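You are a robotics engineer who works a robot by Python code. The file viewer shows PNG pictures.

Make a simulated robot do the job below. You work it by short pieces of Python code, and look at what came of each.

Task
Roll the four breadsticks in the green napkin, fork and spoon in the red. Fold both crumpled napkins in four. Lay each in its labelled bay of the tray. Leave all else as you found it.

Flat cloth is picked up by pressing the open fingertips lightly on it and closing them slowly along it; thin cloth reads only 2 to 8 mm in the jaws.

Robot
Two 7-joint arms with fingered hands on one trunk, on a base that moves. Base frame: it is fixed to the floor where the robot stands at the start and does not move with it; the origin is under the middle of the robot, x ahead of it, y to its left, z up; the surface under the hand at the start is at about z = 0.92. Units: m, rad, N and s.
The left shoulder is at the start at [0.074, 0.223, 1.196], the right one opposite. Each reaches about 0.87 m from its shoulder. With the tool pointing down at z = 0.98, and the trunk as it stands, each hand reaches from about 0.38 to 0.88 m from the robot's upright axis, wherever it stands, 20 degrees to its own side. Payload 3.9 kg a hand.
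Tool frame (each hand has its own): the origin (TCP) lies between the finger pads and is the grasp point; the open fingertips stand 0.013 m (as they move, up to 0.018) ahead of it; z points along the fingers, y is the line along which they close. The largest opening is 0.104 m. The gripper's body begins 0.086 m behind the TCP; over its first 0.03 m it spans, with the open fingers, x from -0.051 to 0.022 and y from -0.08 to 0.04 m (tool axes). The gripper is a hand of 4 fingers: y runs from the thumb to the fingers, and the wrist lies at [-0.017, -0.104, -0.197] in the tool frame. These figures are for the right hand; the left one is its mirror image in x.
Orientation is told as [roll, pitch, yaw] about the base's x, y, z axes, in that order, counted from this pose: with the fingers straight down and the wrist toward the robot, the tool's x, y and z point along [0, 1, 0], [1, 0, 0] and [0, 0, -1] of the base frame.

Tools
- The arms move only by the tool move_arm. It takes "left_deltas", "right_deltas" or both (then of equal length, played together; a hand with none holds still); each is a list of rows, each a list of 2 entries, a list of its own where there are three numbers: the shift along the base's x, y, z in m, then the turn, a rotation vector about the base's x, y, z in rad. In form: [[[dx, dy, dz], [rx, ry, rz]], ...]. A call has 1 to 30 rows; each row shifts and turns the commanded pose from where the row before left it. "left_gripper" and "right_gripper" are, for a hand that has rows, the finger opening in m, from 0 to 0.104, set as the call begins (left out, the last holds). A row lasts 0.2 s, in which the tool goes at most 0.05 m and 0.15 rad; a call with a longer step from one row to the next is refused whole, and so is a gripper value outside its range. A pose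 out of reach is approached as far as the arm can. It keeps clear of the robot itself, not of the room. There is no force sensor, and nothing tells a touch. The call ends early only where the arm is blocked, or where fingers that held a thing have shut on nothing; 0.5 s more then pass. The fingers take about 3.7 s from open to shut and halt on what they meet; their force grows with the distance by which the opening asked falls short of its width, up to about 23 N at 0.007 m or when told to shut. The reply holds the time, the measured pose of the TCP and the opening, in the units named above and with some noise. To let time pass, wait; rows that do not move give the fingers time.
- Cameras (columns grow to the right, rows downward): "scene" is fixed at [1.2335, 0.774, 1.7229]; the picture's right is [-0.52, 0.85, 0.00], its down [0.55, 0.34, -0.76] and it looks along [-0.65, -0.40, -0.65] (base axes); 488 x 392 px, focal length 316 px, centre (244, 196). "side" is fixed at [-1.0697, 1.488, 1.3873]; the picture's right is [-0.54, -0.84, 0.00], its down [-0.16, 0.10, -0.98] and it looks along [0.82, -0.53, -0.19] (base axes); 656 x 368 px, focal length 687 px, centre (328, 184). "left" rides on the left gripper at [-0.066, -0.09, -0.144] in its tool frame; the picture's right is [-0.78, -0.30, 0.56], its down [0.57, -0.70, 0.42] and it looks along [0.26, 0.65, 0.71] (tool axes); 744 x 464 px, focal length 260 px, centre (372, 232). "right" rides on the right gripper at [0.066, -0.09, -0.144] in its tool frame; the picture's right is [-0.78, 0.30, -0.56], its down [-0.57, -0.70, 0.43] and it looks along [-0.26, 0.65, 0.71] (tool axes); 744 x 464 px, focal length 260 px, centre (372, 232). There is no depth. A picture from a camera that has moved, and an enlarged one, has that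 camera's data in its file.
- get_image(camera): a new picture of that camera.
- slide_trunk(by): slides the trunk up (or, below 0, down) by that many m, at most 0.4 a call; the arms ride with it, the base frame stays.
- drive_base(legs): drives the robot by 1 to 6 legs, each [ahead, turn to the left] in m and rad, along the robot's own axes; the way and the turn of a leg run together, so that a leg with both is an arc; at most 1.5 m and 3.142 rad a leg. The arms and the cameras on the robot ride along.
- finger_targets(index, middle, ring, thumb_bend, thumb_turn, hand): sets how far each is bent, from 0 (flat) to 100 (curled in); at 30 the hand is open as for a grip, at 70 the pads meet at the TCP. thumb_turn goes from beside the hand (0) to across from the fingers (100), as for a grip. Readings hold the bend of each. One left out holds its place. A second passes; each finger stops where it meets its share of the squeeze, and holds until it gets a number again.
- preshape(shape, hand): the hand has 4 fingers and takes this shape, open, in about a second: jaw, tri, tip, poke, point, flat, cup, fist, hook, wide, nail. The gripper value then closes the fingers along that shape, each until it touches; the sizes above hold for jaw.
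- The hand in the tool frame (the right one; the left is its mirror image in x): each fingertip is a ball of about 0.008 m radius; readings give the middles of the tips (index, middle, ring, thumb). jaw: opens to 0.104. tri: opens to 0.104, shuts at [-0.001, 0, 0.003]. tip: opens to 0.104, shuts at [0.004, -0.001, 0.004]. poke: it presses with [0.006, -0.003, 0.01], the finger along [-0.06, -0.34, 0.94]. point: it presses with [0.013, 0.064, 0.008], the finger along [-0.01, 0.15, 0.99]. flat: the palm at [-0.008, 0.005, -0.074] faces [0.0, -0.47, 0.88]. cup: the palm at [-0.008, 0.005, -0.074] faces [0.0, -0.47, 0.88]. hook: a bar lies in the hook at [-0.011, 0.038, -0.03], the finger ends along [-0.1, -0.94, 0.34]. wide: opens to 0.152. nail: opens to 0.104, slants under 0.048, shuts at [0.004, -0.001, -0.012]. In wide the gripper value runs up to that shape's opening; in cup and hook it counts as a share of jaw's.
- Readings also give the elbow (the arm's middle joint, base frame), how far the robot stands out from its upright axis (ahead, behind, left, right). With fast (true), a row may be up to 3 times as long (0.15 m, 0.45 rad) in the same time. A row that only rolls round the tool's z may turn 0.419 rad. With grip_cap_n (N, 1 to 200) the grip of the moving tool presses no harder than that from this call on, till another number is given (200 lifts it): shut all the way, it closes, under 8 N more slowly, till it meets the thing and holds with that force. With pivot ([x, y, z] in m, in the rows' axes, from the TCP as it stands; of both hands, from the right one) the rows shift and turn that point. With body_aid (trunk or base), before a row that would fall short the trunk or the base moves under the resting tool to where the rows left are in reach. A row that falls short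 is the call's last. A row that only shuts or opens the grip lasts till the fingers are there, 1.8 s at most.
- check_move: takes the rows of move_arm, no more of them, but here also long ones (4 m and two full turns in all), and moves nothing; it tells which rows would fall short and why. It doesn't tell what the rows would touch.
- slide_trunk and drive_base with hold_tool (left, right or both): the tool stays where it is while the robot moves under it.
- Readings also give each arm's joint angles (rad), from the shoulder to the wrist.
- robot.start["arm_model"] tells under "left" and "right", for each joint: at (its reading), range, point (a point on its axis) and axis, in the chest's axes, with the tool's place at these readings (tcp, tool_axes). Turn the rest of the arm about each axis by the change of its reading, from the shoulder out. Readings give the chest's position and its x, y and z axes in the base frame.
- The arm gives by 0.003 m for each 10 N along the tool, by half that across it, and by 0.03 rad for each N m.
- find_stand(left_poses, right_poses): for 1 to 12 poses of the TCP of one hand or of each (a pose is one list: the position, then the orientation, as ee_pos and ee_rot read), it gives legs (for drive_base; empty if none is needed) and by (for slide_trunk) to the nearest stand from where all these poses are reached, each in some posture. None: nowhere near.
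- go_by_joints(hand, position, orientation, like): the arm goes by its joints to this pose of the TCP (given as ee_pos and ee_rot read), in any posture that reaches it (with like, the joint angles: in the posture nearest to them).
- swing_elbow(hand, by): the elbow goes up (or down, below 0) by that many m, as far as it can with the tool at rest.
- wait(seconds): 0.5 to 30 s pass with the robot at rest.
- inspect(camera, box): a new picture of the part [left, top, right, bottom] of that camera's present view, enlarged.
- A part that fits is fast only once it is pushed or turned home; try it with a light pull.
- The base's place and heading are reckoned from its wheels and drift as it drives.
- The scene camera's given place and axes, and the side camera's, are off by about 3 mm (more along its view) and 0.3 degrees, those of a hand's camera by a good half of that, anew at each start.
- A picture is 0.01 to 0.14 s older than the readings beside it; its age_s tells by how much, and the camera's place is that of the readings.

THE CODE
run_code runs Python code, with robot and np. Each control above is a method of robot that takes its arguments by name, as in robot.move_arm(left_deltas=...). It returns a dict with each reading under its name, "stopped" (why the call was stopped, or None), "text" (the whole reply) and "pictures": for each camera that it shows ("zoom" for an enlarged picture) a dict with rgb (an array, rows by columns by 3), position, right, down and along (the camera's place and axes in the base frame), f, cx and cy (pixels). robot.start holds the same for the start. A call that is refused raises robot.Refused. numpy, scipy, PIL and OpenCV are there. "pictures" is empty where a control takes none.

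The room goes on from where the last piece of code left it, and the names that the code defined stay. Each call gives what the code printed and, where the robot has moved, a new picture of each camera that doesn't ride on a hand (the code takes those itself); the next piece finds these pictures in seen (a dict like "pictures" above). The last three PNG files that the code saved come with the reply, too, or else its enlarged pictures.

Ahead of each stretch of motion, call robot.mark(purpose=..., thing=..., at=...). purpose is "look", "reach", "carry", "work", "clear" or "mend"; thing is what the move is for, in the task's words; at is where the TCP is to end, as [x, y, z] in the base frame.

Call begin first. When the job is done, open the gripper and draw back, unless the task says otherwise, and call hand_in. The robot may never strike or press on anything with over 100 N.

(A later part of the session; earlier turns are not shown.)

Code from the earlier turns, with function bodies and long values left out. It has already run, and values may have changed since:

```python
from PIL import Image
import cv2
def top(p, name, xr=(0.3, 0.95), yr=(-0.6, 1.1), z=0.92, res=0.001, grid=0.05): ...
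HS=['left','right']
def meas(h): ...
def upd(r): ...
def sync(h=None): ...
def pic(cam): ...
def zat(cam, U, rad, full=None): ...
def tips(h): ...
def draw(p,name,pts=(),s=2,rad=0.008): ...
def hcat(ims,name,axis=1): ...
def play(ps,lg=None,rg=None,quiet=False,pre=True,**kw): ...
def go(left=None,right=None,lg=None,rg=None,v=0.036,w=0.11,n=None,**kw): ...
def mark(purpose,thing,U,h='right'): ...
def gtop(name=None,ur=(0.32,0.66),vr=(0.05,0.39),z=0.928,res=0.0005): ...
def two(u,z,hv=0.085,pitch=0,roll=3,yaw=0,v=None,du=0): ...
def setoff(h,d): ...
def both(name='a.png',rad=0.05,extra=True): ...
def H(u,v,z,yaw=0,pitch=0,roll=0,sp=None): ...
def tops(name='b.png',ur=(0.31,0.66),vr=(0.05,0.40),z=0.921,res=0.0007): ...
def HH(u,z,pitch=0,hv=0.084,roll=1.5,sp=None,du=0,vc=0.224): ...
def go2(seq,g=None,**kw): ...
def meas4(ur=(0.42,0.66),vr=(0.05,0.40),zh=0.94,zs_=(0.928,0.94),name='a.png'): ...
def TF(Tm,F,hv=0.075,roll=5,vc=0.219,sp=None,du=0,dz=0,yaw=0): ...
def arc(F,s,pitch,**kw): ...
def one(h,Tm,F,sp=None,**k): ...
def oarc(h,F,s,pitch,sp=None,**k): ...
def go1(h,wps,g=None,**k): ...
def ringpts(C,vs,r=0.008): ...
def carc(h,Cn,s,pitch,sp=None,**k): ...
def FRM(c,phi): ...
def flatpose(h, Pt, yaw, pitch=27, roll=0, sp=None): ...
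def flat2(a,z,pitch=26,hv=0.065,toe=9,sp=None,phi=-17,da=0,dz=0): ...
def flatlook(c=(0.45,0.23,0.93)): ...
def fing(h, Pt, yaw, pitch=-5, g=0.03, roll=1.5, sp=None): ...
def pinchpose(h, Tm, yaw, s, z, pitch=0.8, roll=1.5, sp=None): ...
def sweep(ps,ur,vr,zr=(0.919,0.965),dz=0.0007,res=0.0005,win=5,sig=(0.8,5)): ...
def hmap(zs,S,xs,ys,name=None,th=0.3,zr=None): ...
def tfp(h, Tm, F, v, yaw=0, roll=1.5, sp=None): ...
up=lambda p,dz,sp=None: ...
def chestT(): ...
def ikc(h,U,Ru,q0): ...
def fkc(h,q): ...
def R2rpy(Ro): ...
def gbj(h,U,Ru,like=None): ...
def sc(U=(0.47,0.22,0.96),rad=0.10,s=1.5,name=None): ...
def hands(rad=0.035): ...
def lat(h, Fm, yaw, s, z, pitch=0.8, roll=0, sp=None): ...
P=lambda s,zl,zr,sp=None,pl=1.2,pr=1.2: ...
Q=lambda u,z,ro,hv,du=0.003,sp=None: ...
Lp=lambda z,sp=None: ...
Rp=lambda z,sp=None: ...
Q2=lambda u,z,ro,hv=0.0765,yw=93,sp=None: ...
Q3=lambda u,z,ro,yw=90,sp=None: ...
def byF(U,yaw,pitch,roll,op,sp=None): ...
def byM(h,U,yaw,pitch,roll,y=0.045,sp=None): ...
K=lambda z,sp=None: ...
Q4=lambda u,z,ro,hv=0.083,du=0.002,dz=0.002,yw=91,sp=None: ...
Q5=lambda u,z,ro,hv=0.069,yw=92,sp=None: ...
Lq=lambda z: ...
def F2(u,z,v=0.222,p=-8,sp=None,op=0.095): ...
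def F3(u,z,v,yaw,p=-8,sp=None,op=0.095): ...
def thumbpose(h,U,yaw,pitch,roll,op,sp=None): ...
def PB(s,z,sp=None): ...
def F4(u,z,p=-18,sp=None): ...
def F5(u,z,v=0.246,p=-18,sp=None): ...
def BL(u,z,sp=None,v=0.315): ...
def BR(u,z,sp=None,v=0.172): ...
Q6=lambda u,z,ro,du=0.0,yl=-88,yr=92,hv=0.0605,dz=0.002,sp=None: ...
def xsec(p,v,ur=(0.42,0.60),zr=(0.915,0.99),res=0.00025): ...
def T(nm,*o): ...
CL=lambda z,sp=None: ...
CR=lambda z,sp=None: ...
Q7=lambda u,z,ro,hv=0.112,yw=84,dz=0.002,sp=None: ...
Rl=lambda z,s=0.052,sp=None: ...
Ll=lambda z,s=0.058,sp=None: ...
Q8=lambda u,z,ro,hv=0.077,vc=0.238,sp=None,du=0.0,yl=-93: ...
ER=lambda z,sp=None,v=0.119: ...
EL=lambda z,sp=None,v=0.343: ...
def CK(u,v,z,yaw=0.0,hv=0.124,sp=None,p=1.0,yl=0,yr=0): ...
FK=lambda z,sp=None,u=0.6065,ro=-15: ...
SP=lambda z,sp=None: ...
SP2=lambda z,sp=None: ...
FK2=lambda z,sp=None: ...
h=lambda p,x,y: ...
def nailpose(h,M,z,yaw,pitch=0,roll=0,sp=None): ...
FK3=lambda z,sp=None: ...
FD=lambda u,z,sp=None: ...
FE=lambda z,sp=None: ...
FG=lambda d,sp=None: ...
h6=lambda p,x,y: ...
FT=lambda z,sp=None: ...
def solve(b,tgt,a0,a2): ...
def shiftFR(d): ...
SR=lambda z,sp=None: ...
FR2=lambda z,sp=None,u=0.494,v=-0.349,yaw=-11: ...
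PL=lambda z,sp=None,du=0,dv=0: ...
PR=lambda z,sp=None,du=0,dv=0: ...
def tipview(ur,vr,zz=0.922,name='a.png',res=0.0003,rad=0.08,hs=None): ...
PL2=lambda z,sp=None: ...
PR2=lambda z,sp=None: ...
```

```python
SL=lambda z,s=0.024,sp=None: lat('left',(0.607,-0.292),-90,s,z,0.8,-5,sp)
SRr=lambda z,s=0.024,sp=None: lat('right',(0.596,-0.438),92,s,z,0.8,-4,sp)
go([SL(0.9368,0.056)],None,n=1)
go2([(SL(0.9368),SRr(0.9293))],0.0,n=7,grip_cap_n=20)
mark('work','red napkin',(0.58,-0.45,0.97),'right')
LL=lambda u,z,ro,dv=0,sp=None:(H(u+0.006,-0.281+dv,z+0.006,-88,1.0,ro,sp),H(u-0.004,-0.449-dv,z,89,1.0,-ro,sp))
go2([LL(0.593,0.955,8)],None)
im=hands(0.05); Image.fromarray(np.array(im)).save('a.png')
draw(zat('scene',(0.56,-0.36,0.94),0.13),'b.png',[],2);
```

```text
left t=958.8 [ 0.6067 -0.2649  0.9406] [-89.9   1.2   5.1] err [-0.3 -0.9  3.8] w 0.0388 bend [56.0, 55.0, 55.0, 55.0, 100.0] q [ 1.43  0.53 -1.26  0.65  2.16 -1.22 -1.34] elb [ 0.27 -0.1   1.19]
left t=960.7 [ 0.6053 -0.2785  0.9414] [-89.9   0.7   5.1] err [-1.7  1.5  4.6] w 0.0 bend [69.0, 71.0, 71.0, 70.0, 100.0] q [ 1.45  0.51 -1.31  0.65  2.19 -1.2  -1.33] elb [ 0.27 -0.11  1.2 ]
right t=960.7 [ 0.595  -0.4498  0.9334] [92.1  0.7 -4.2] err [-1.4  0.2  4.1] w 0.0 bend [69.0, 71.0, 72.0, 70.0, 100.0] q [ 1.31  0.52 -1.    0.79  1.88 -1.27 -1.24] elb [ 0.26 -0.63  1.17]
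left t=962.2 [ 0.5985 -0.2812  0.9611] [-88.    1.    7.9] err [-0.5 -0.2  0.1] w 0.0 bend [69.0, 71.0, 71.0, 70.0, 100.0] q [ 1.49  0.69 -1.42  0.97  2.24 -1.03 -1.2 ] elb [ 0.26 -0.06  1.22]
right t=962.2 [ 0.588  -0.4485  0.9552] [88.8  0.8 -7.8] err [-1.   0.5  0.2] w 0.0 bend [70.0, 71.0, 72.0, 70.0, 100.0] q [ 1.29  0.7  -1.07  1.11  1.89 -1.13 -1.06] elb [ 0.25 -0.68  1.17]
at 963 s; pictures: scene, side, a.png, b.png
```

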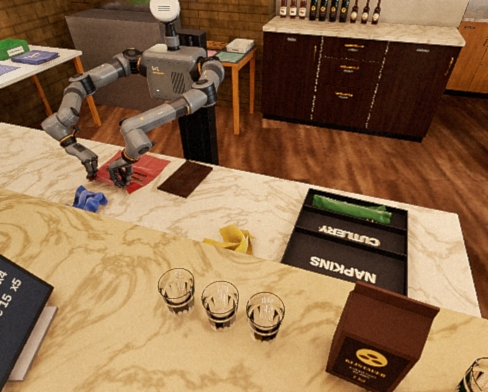

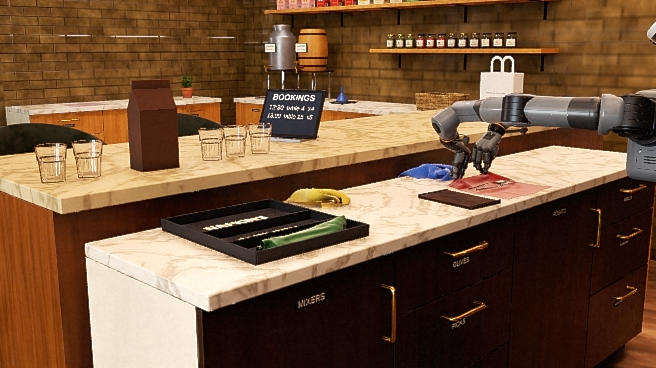

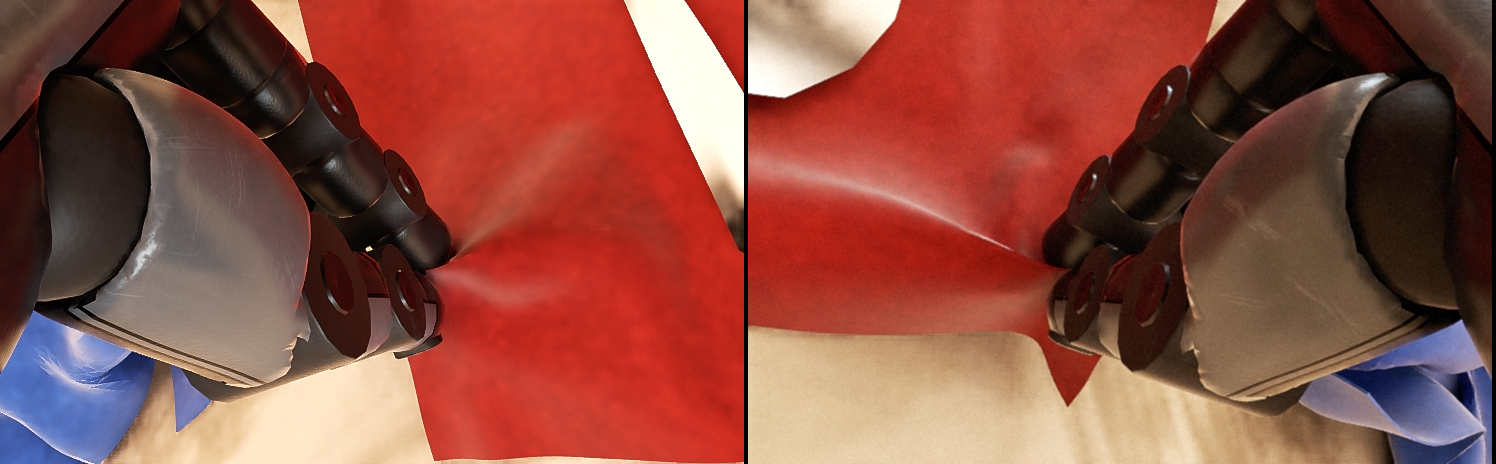

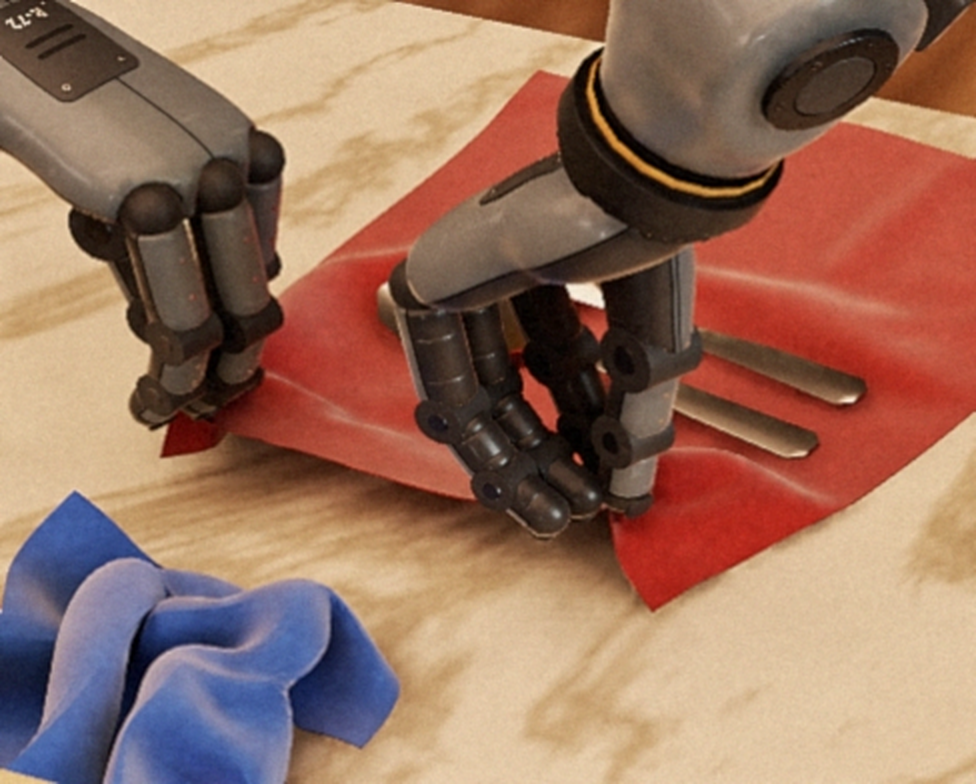

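```python
LL=lambda u,z,ro,yw=86,du=0.006,sp=None:(H(u+du,-0.281,z+0.004,-yw,1.0,ro,sp),H(u-du,-0.449,z,yw,1.0,-ro,sp))
mark('work','red napkin',(0.49,-0.449,0.975),'right')
go2([LL(0.570,0.978,18),LL(0.540,0.989,30),LL(0.505,0.984,43)],None,v=0.02,w=0.09)
draw(zat('scene',(0.52,-0.36,0.94),0.13),'b.png',[],2)
l=pic('left'); r_=pic('right'); hcat([l['rgb'],r_['rgb']],'a.png',0)
zd=zat('side',(0.51,-0.33,0.95),0.06); draw(zd,'c.png',[],1.8);
```

```text
left t=965.8 [ 0.5112 -0.281   0.9876] [-86.2   1.   42.7] err [ 0.2 -0.  -0.4] w 0.0 bend [70.0, 71.0, 71.0, 70.0, 100.0] q [ 1.39  1.26 -1.65  2.06  0.68 -0.32  0.  ] elb [0.16 0.08 1.24]
right t=965.8 [ 0.4986 -0.4483  0.9841] [ 85.9   0.9 -43.1] err [-0.4  0.7  0.1] w 0.0 bend [70.0, 71.0, 72.0, 70.0, 100.0] q [ 0.95  1.19 -1.14  2.13  0.78 -0.58 -0.29] elb [ 0.15 -0.81  1.16]
at 966 s; pictures: scene, side, b.png, a.png, c.png
```

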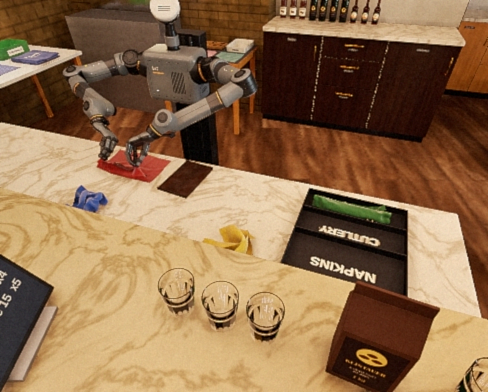

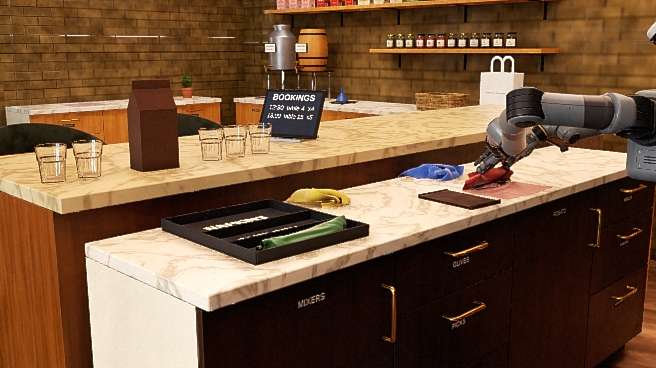

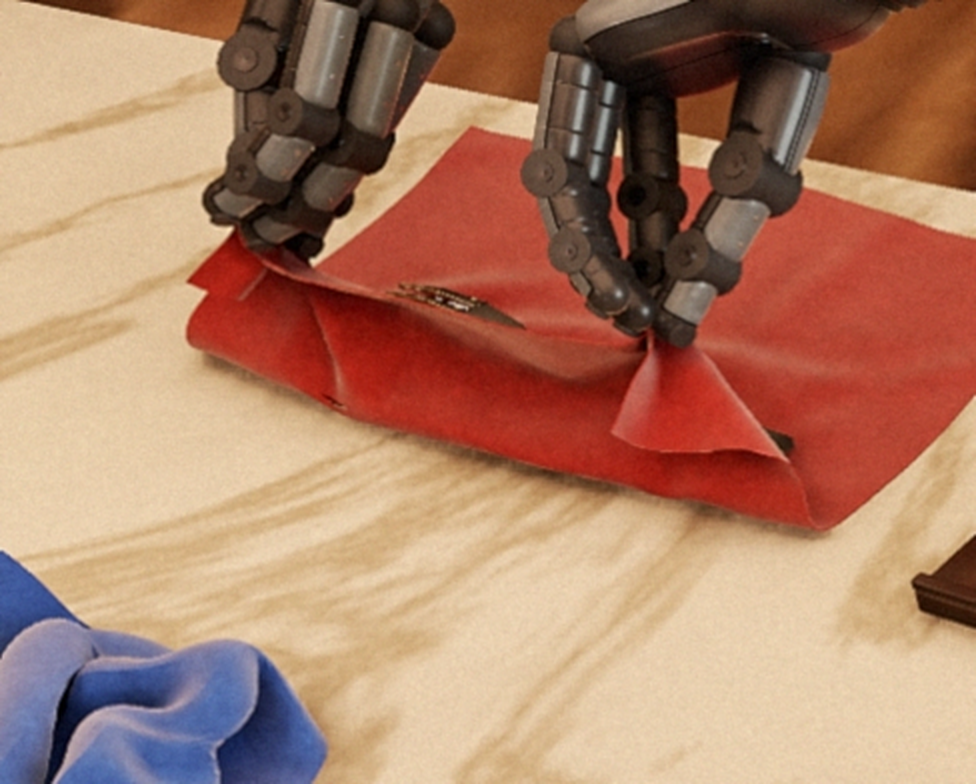

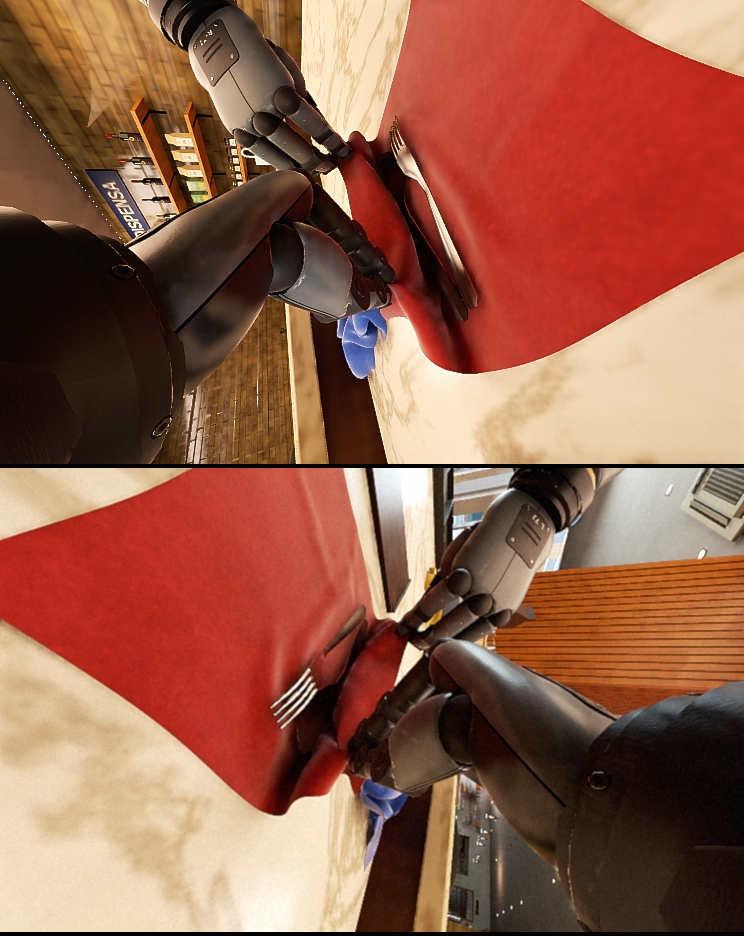

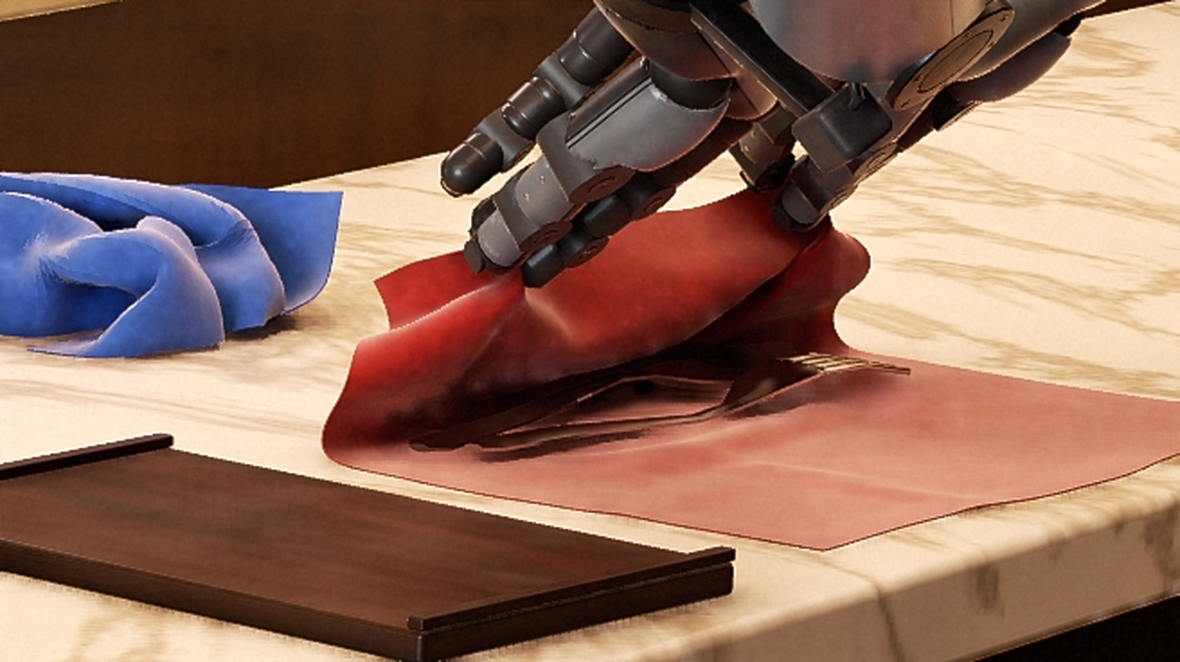

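```python
mark('work','red napkin',(0.455,-0.449,0.96),'right')
go2([LL(0.478,0.975,52,du=0.003),LL(0.456,0.960,57,du=0.0)],None,v=0.015,w=0.09)
draw(zat('scene',(0.50,-0.36,0.94),0.13),'b.png',[],2)
l=pic('left'); r_=pic('right'); hcat([l['rgb'],r_['rgb']],'a.png',0)
zd=zat('side',(0.49,-0.33,0.95),0.06); draw(zd,'c.png',[],1.8);
```

```text
left t=967.5 [ 0.4561 -0.2802  0.9644] [-85.8   1.1  56.9] err [0.1 0.8 0.4] w 0.0 bend [70.0, 71.0, 71.0, 70.0, 100.0] q [ 0.84  1.29 -1.32  2.2  -0.12 -0.45  0.28] elb [0.11 0.11 1.16]
right t=967.5 [ 0.4556 -0.4484  0.9606] [ 86.3   0.9 -57.1] err [-0.4  0.6  0.6] w 0.0 bend [70.0, 71.0, 72.0, 70.0, 100.0] q [ 0.57  1.15 -1.03  2.23  0.09 -0.56 -0.09] elb [ 0.1  -0.83  1.1 ]
at 969 s; pictures: scene, side, b.png, a.png, c.png
```

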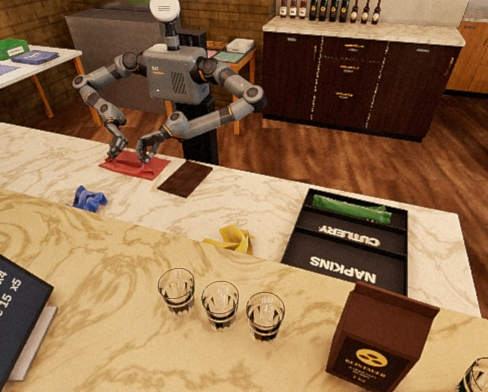

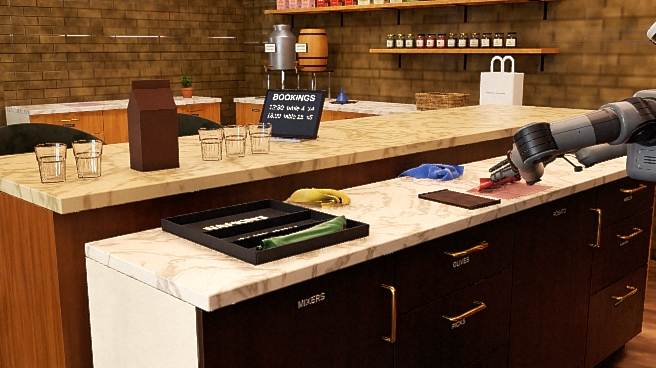

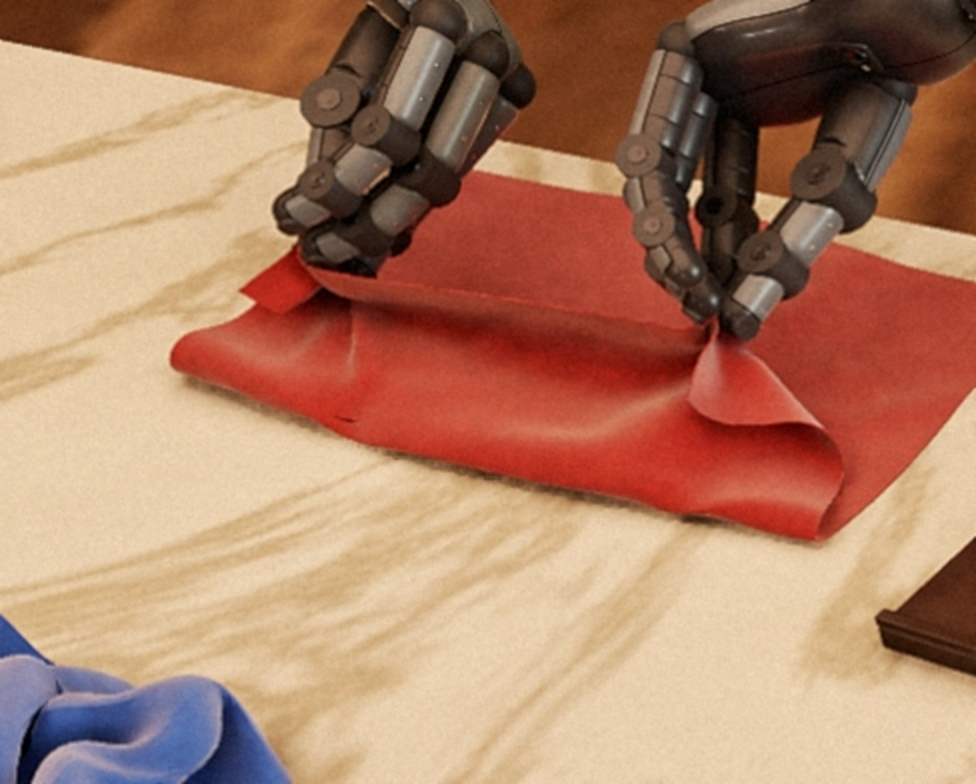

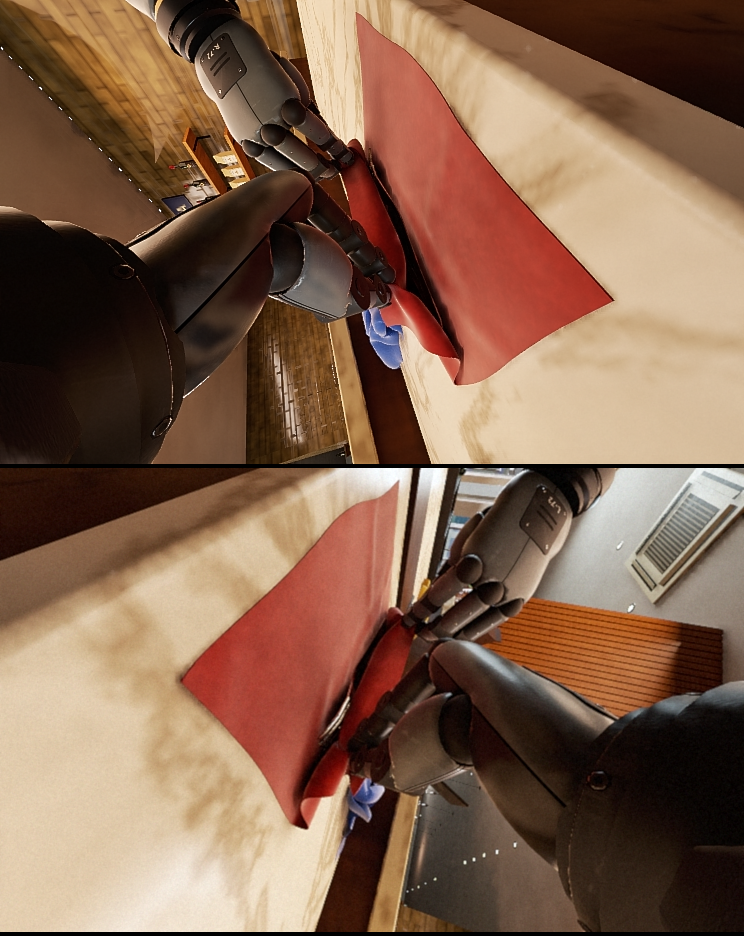

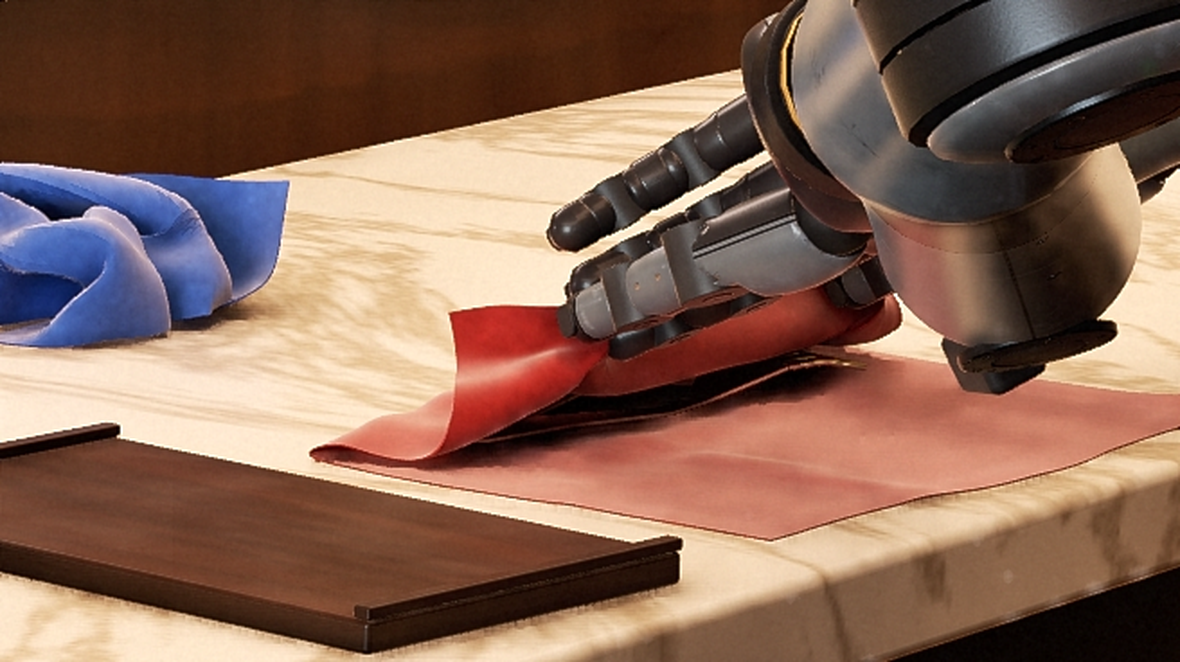

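```python
go2([LL(0.452,0.952,57,du=0.0)],None,v=0.012)
mark('clear','red napkin',(0.40,-0.46,0.99),'right')
r=upd(robot.move_arm(left_deltas=[[[0,0,0],[0,0,0]]],right_deltas=[[[0,0,0],[0,0,0]]],left_gripper=0.03,right_gripper=0.03)); sync()
go2([LL(0.425,0.962,50,du=0.0)],None,v=0.015)
draw(zat('scene',(0.50,-0.36,0.94),0.13),'b.png',[],2)
l=pic('left'); r_=pic('right'); hcat([l['rgb'],r_['rgb']],'a.png',0)
zd=zat('side',(0.49,-0.33,0.95),0.06); draw(zd,'c.png',[],1.8);
```

```text
left t=972.4 [ 0.4518 -0.2805  0.956 ] [-85.8   1.1  56.9] err [-0.2  0.5  0. ] w 0.0 bend [70.0, 71.0, 71.0, 70.0, 100.0] q [ 0.81  1.28 -1.31  2.19 -0.15 -0.45  0.29] elb [0.11 0.11 1.15]
right t=972.4 [ 0.4514 -0.4484  0.9517] [ 86.2   0.9 -57.1] err [-0.6  0.6 -0.3] w 0.0 bend [70.0, 71.0, 72.0, 70.0, 100.0] q [ 0.55  1.14 -1.03  2.23  0.06 -0.55 -0.09] elb [ 0.1  -0.82  1.09]
left t=974.7 [ 0.4254 -0.2812  0.9657] [-86.4   1.   50. ] err [ 0.4 -0.2 -0.3] w 0.0317 bend [59.0, 58.0, 59.0, 57.0, 100.0] q [ 0.94  1.37 -1.4   2.31  0.08 -0.46  0.24] elb [0.11 0.12 1.19]
right t=974.7 [ 0.4252 -0.4487  0.9618] [ 86.    1.2 -50.1] err [ 0.2  0.3 -0.2] w 0.0291 bend [58.0, 58.0, 59.0, 59.0, 100.0] q [ 0.62  1.24 -1.05  2.34  0.26 -0.6  -0.08] elb [ 0.1  -0.84  1.12]
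at 976 s; pictures: scene, side, b.png, a.png, c.png
```

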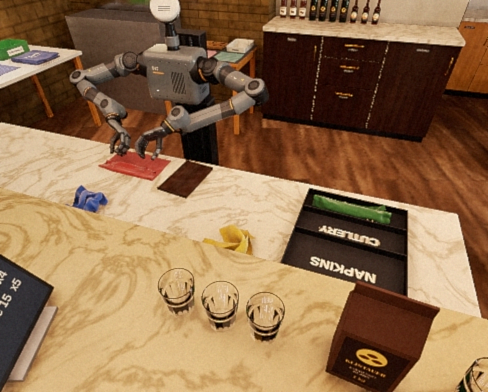

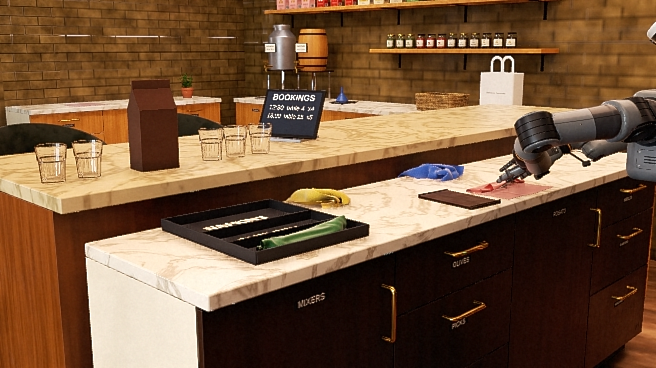

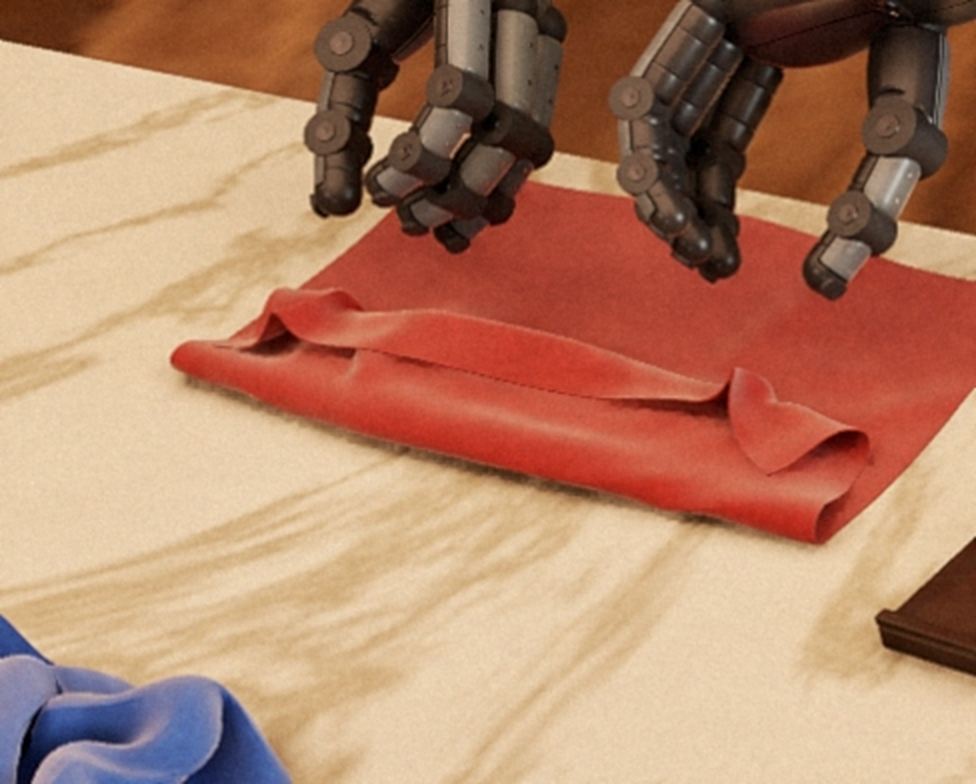

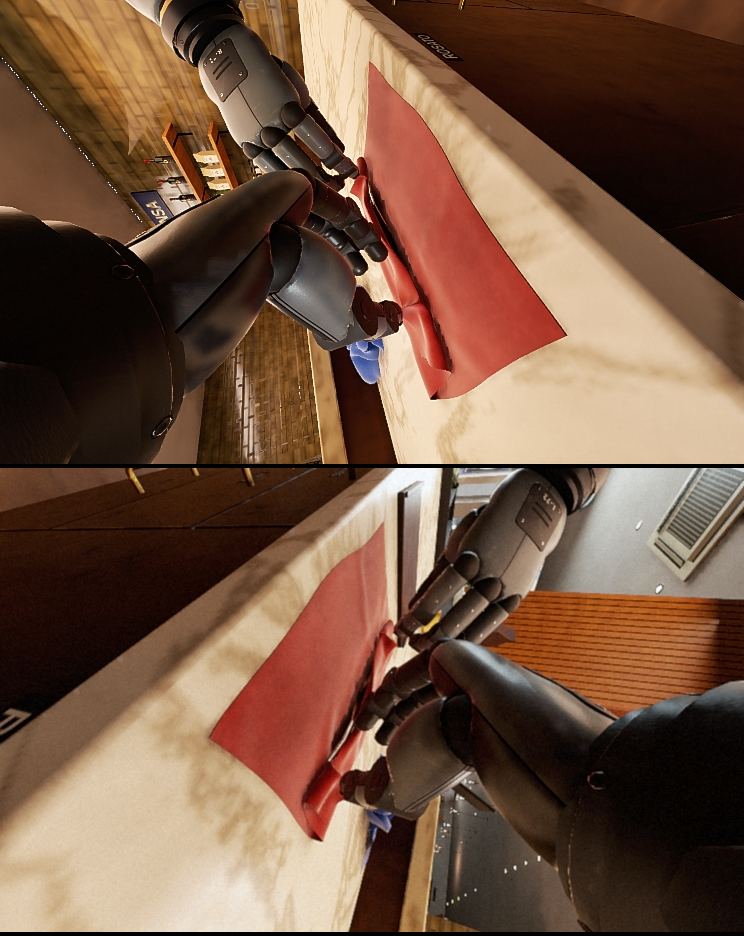

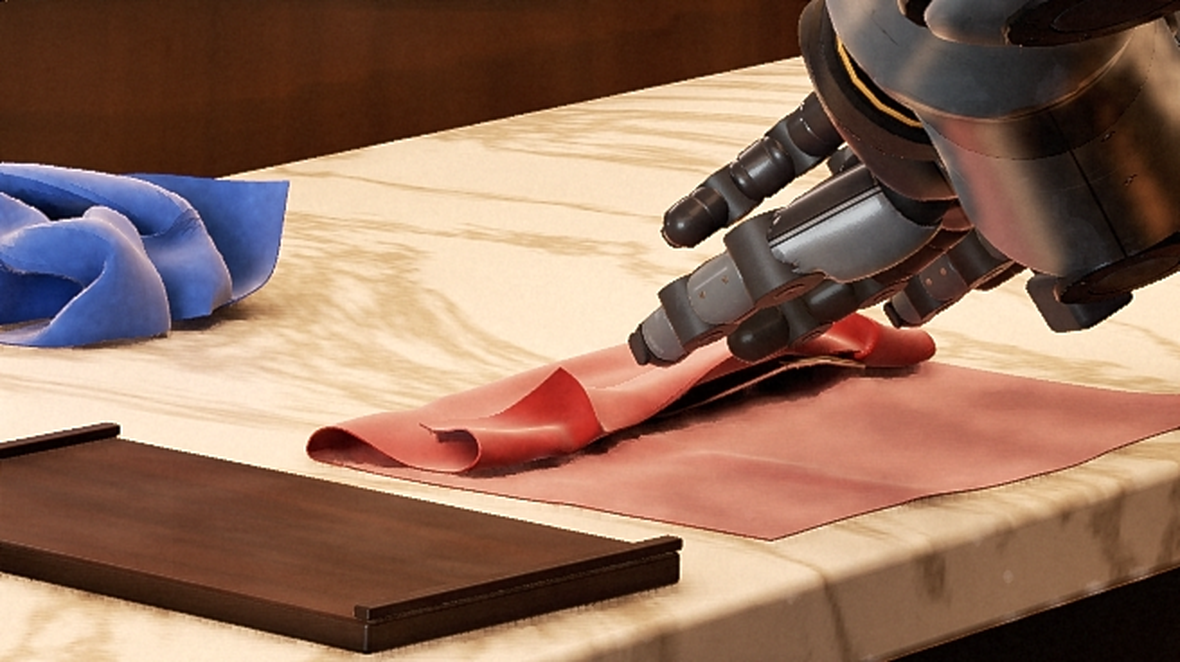

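```python
LB=lambda u,zl,zr,ro,sp=None,vl=-0.283,vr=-0.440:(H(u+0.006,vl,zl,-88,0,ro,sp),H(u-0.003,vr,zr,88,0,-ro,sp))
mark('work','red napkin',(0.53,-0.44,0.975),'right')
go2([LB(0.46,0.992,0.988,32),LB(0.53,0.982,0.978,6)],0.036)
l=pic('left'); r_=pic('right')
zl=zat('left',(0.5,-0.29,0.93),0.09,l); zr=zat('right',(0.5,-0.44,0.93),0.09,r_)
hcat([draw(zl,None,[],1),draw(zr,None,[],1)],'a.png')
hcat([top(zl,None,(0.42,0.58),(-0.38,-0.2),0.935,0.0003,0.02),top(zr,None,(0.42,0.58),(-0.52,-0.34),0.935,0.0003,0.02)],'b.png')
zd=zat('side',(0.49,-0.33,0.95),0.06); draw(zd,'c.png',[],1.8);
```

```text
left t=978.1 [ 0.536  -0.2832  0.9819] [-88.4   0.3   6. ] err [-0.  -0.2 -0.1] w 0.0359 bend [57.0, 56.0, 56.0, 56.0, 100.0] q [ 1.56  0.93 -1.51  1.4   2.25 -0.92 -1.02] elb [ 0.23 -0.01  1.26]
right t=978.1 [ 0.5268 -0.44    0.9779] [88. -0. -6.] err [-0.2  0.  -0.1] w 0.0346 bend [56.0, 56.0, 56.0, 57.0, 100.0] q [ 1.27  0.9  -1.12  1.5   1.88 -1.06 -0.82] elb [ 0.23 -0.73  1.19]
at 979 s; pictures: scene, side, a.png, b.png, c.png
```

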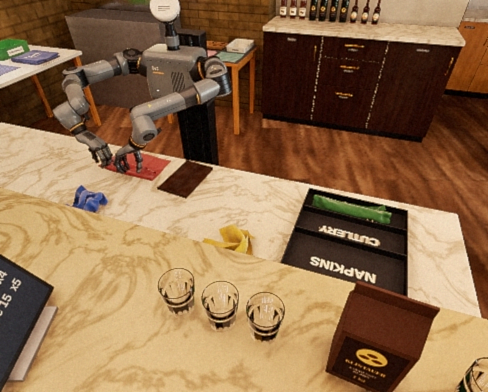

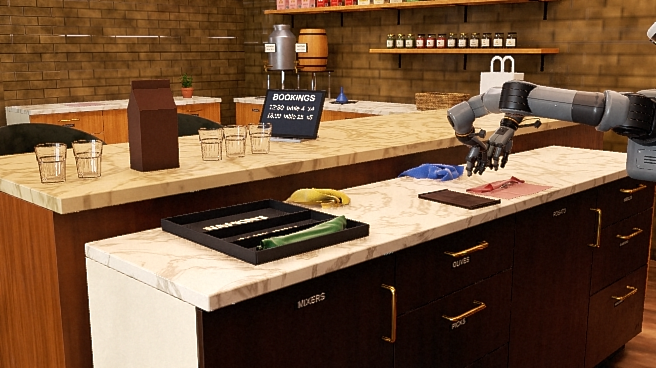

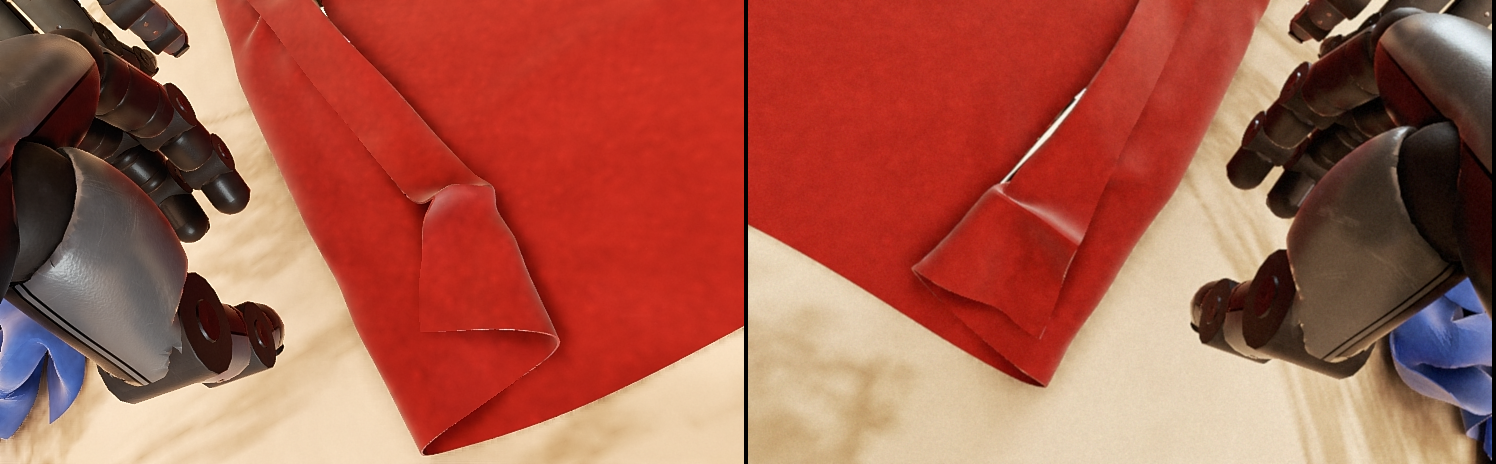

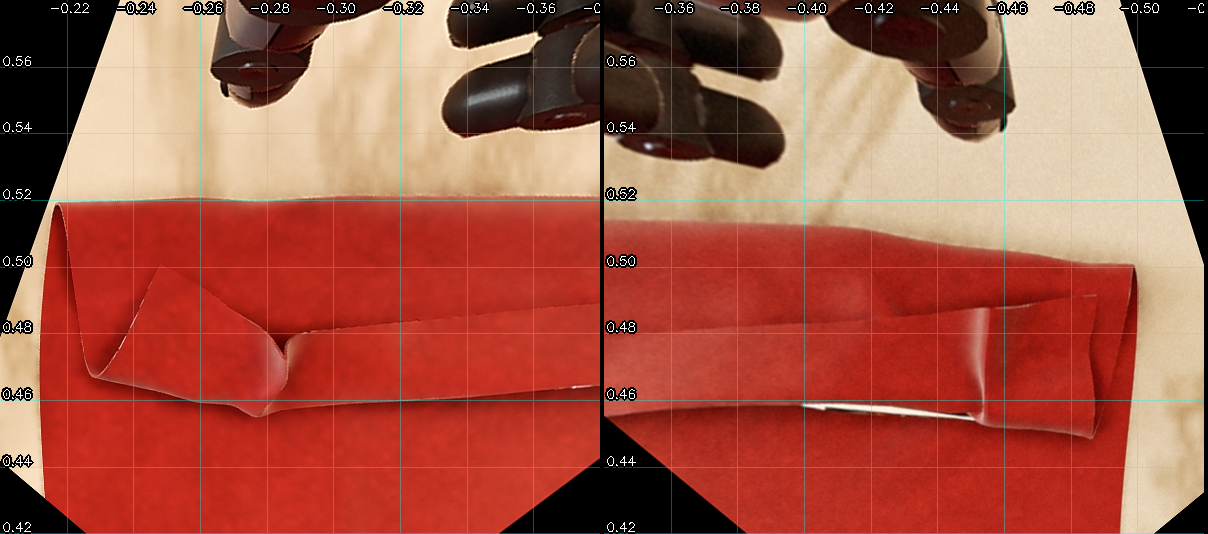

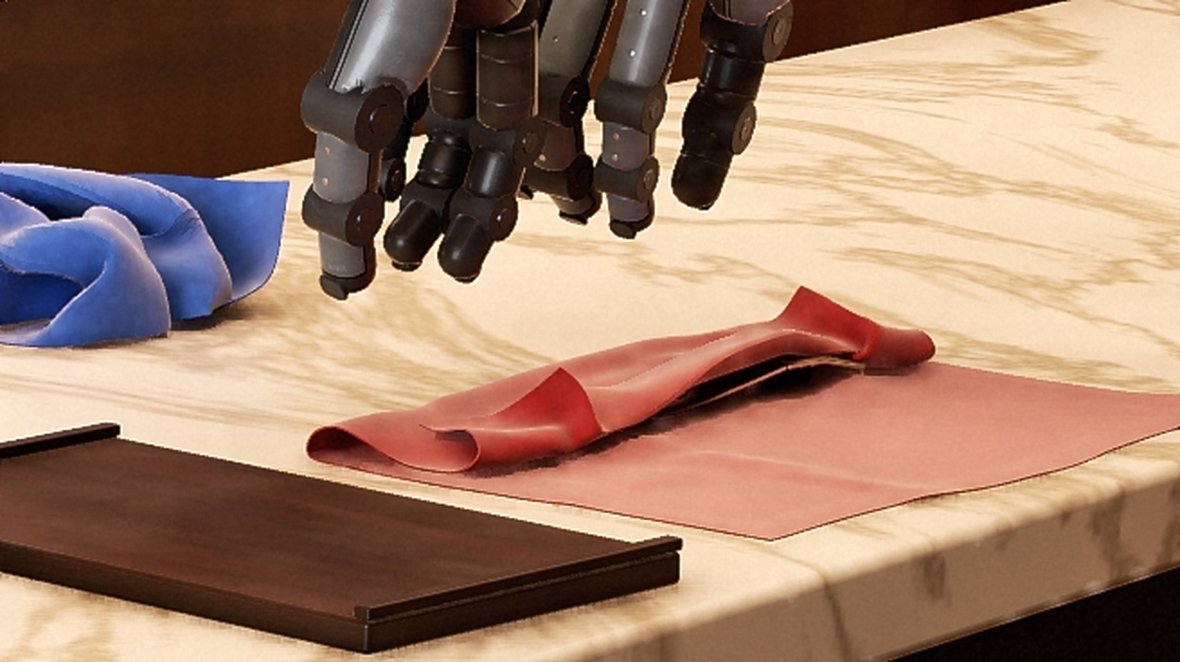

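```python
LB=lambda u,zl,zr,ro,sp=None,vl=-0.281,vr=-0.453:(H(u+0.004,vl,zl,-88,0,ro,sp),H(u+0.002,vr,zr,88,0,-ro,sp))
mark('work','red napkin',(0.42,-0.453,0.94),'right')
go2([LB(0.518,0.952,0.954,2,0.008)],0.004)
go2([LB(0.47,0.950,0.952,0,0.012),LB(0.440,0.944,0.943,0,0.012),LB(0.415,0.943,0.941,0,0.012)],None)
l=pic('left'); r_=pic('right')
zl=zat('left',(0.46,-0.29,0.93),0.09,l); zr=zat('right',(0.46,-0.44,0.93),0.09,r_)
hcat([draw(zl,None,[],1),draw(zr,None,[],1)],'a.png')
draw(zat('scene',(0.47,-0.36,0.94),0.13),'b.png',[],2)
zd=zat('side',(0.47,-0.33,0.95),0.06); draw(zd,'c.png',[],1.8);
```

```text
left t=980.8 [ 0.5228 -0.2814  0.952 ] [-88.3  -0.1   2.3] err [ 0.8 -0.4  0. ] w 0.0078 bend [68.0, 68.0, 68.0, 66.0, 100.0] q [ 1.53  0.9  -1.54  1.38  2.28 -0.93 -1.03] elb [ 0.23 -0.01  1.25]
right t=980.8 [ 0.5209 -0.4536  0.9543] [88.  -0.3 -2.1] err [ 0.9 -0.6  0.3] w 0.0068 bend [71.0, 70.0, 68.0, 66.0, 100.0] q [ 1.24  0.89 -1.12  1.45  1.92 -1.1  -0.86] elb [ 0.23 -0.73  1.18]
left t=983.2 [ 0.4194 -0.2813  0.9429] [-88.2  -0.1   0.3] err [ 0.4 -0.3 -0.1] w 0.0025 bend [68.0, 69.0, 68.0, 69.0, 100.0] q [ 1.57  1.16 -1.64  1.88  2.19 -0.74 -0.83] elb [0.19 0.05 1.27]
right t=983.2 [ 0.4169 -0.4533  0.9415] [87.9 -0.1 -0.1] err [-0.1 -0.3  0.5] w 0.0042 bend [68.0, 69.0, 68.0, 68.0, 100.0] q [ 1.14  1.14 -1.15  1.93  1.86 -0.95 -0.64] elb [ 0.18 -0.79  1.19]
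at 985 s; pictures: scene, side, a.png, b.png, c.png
```

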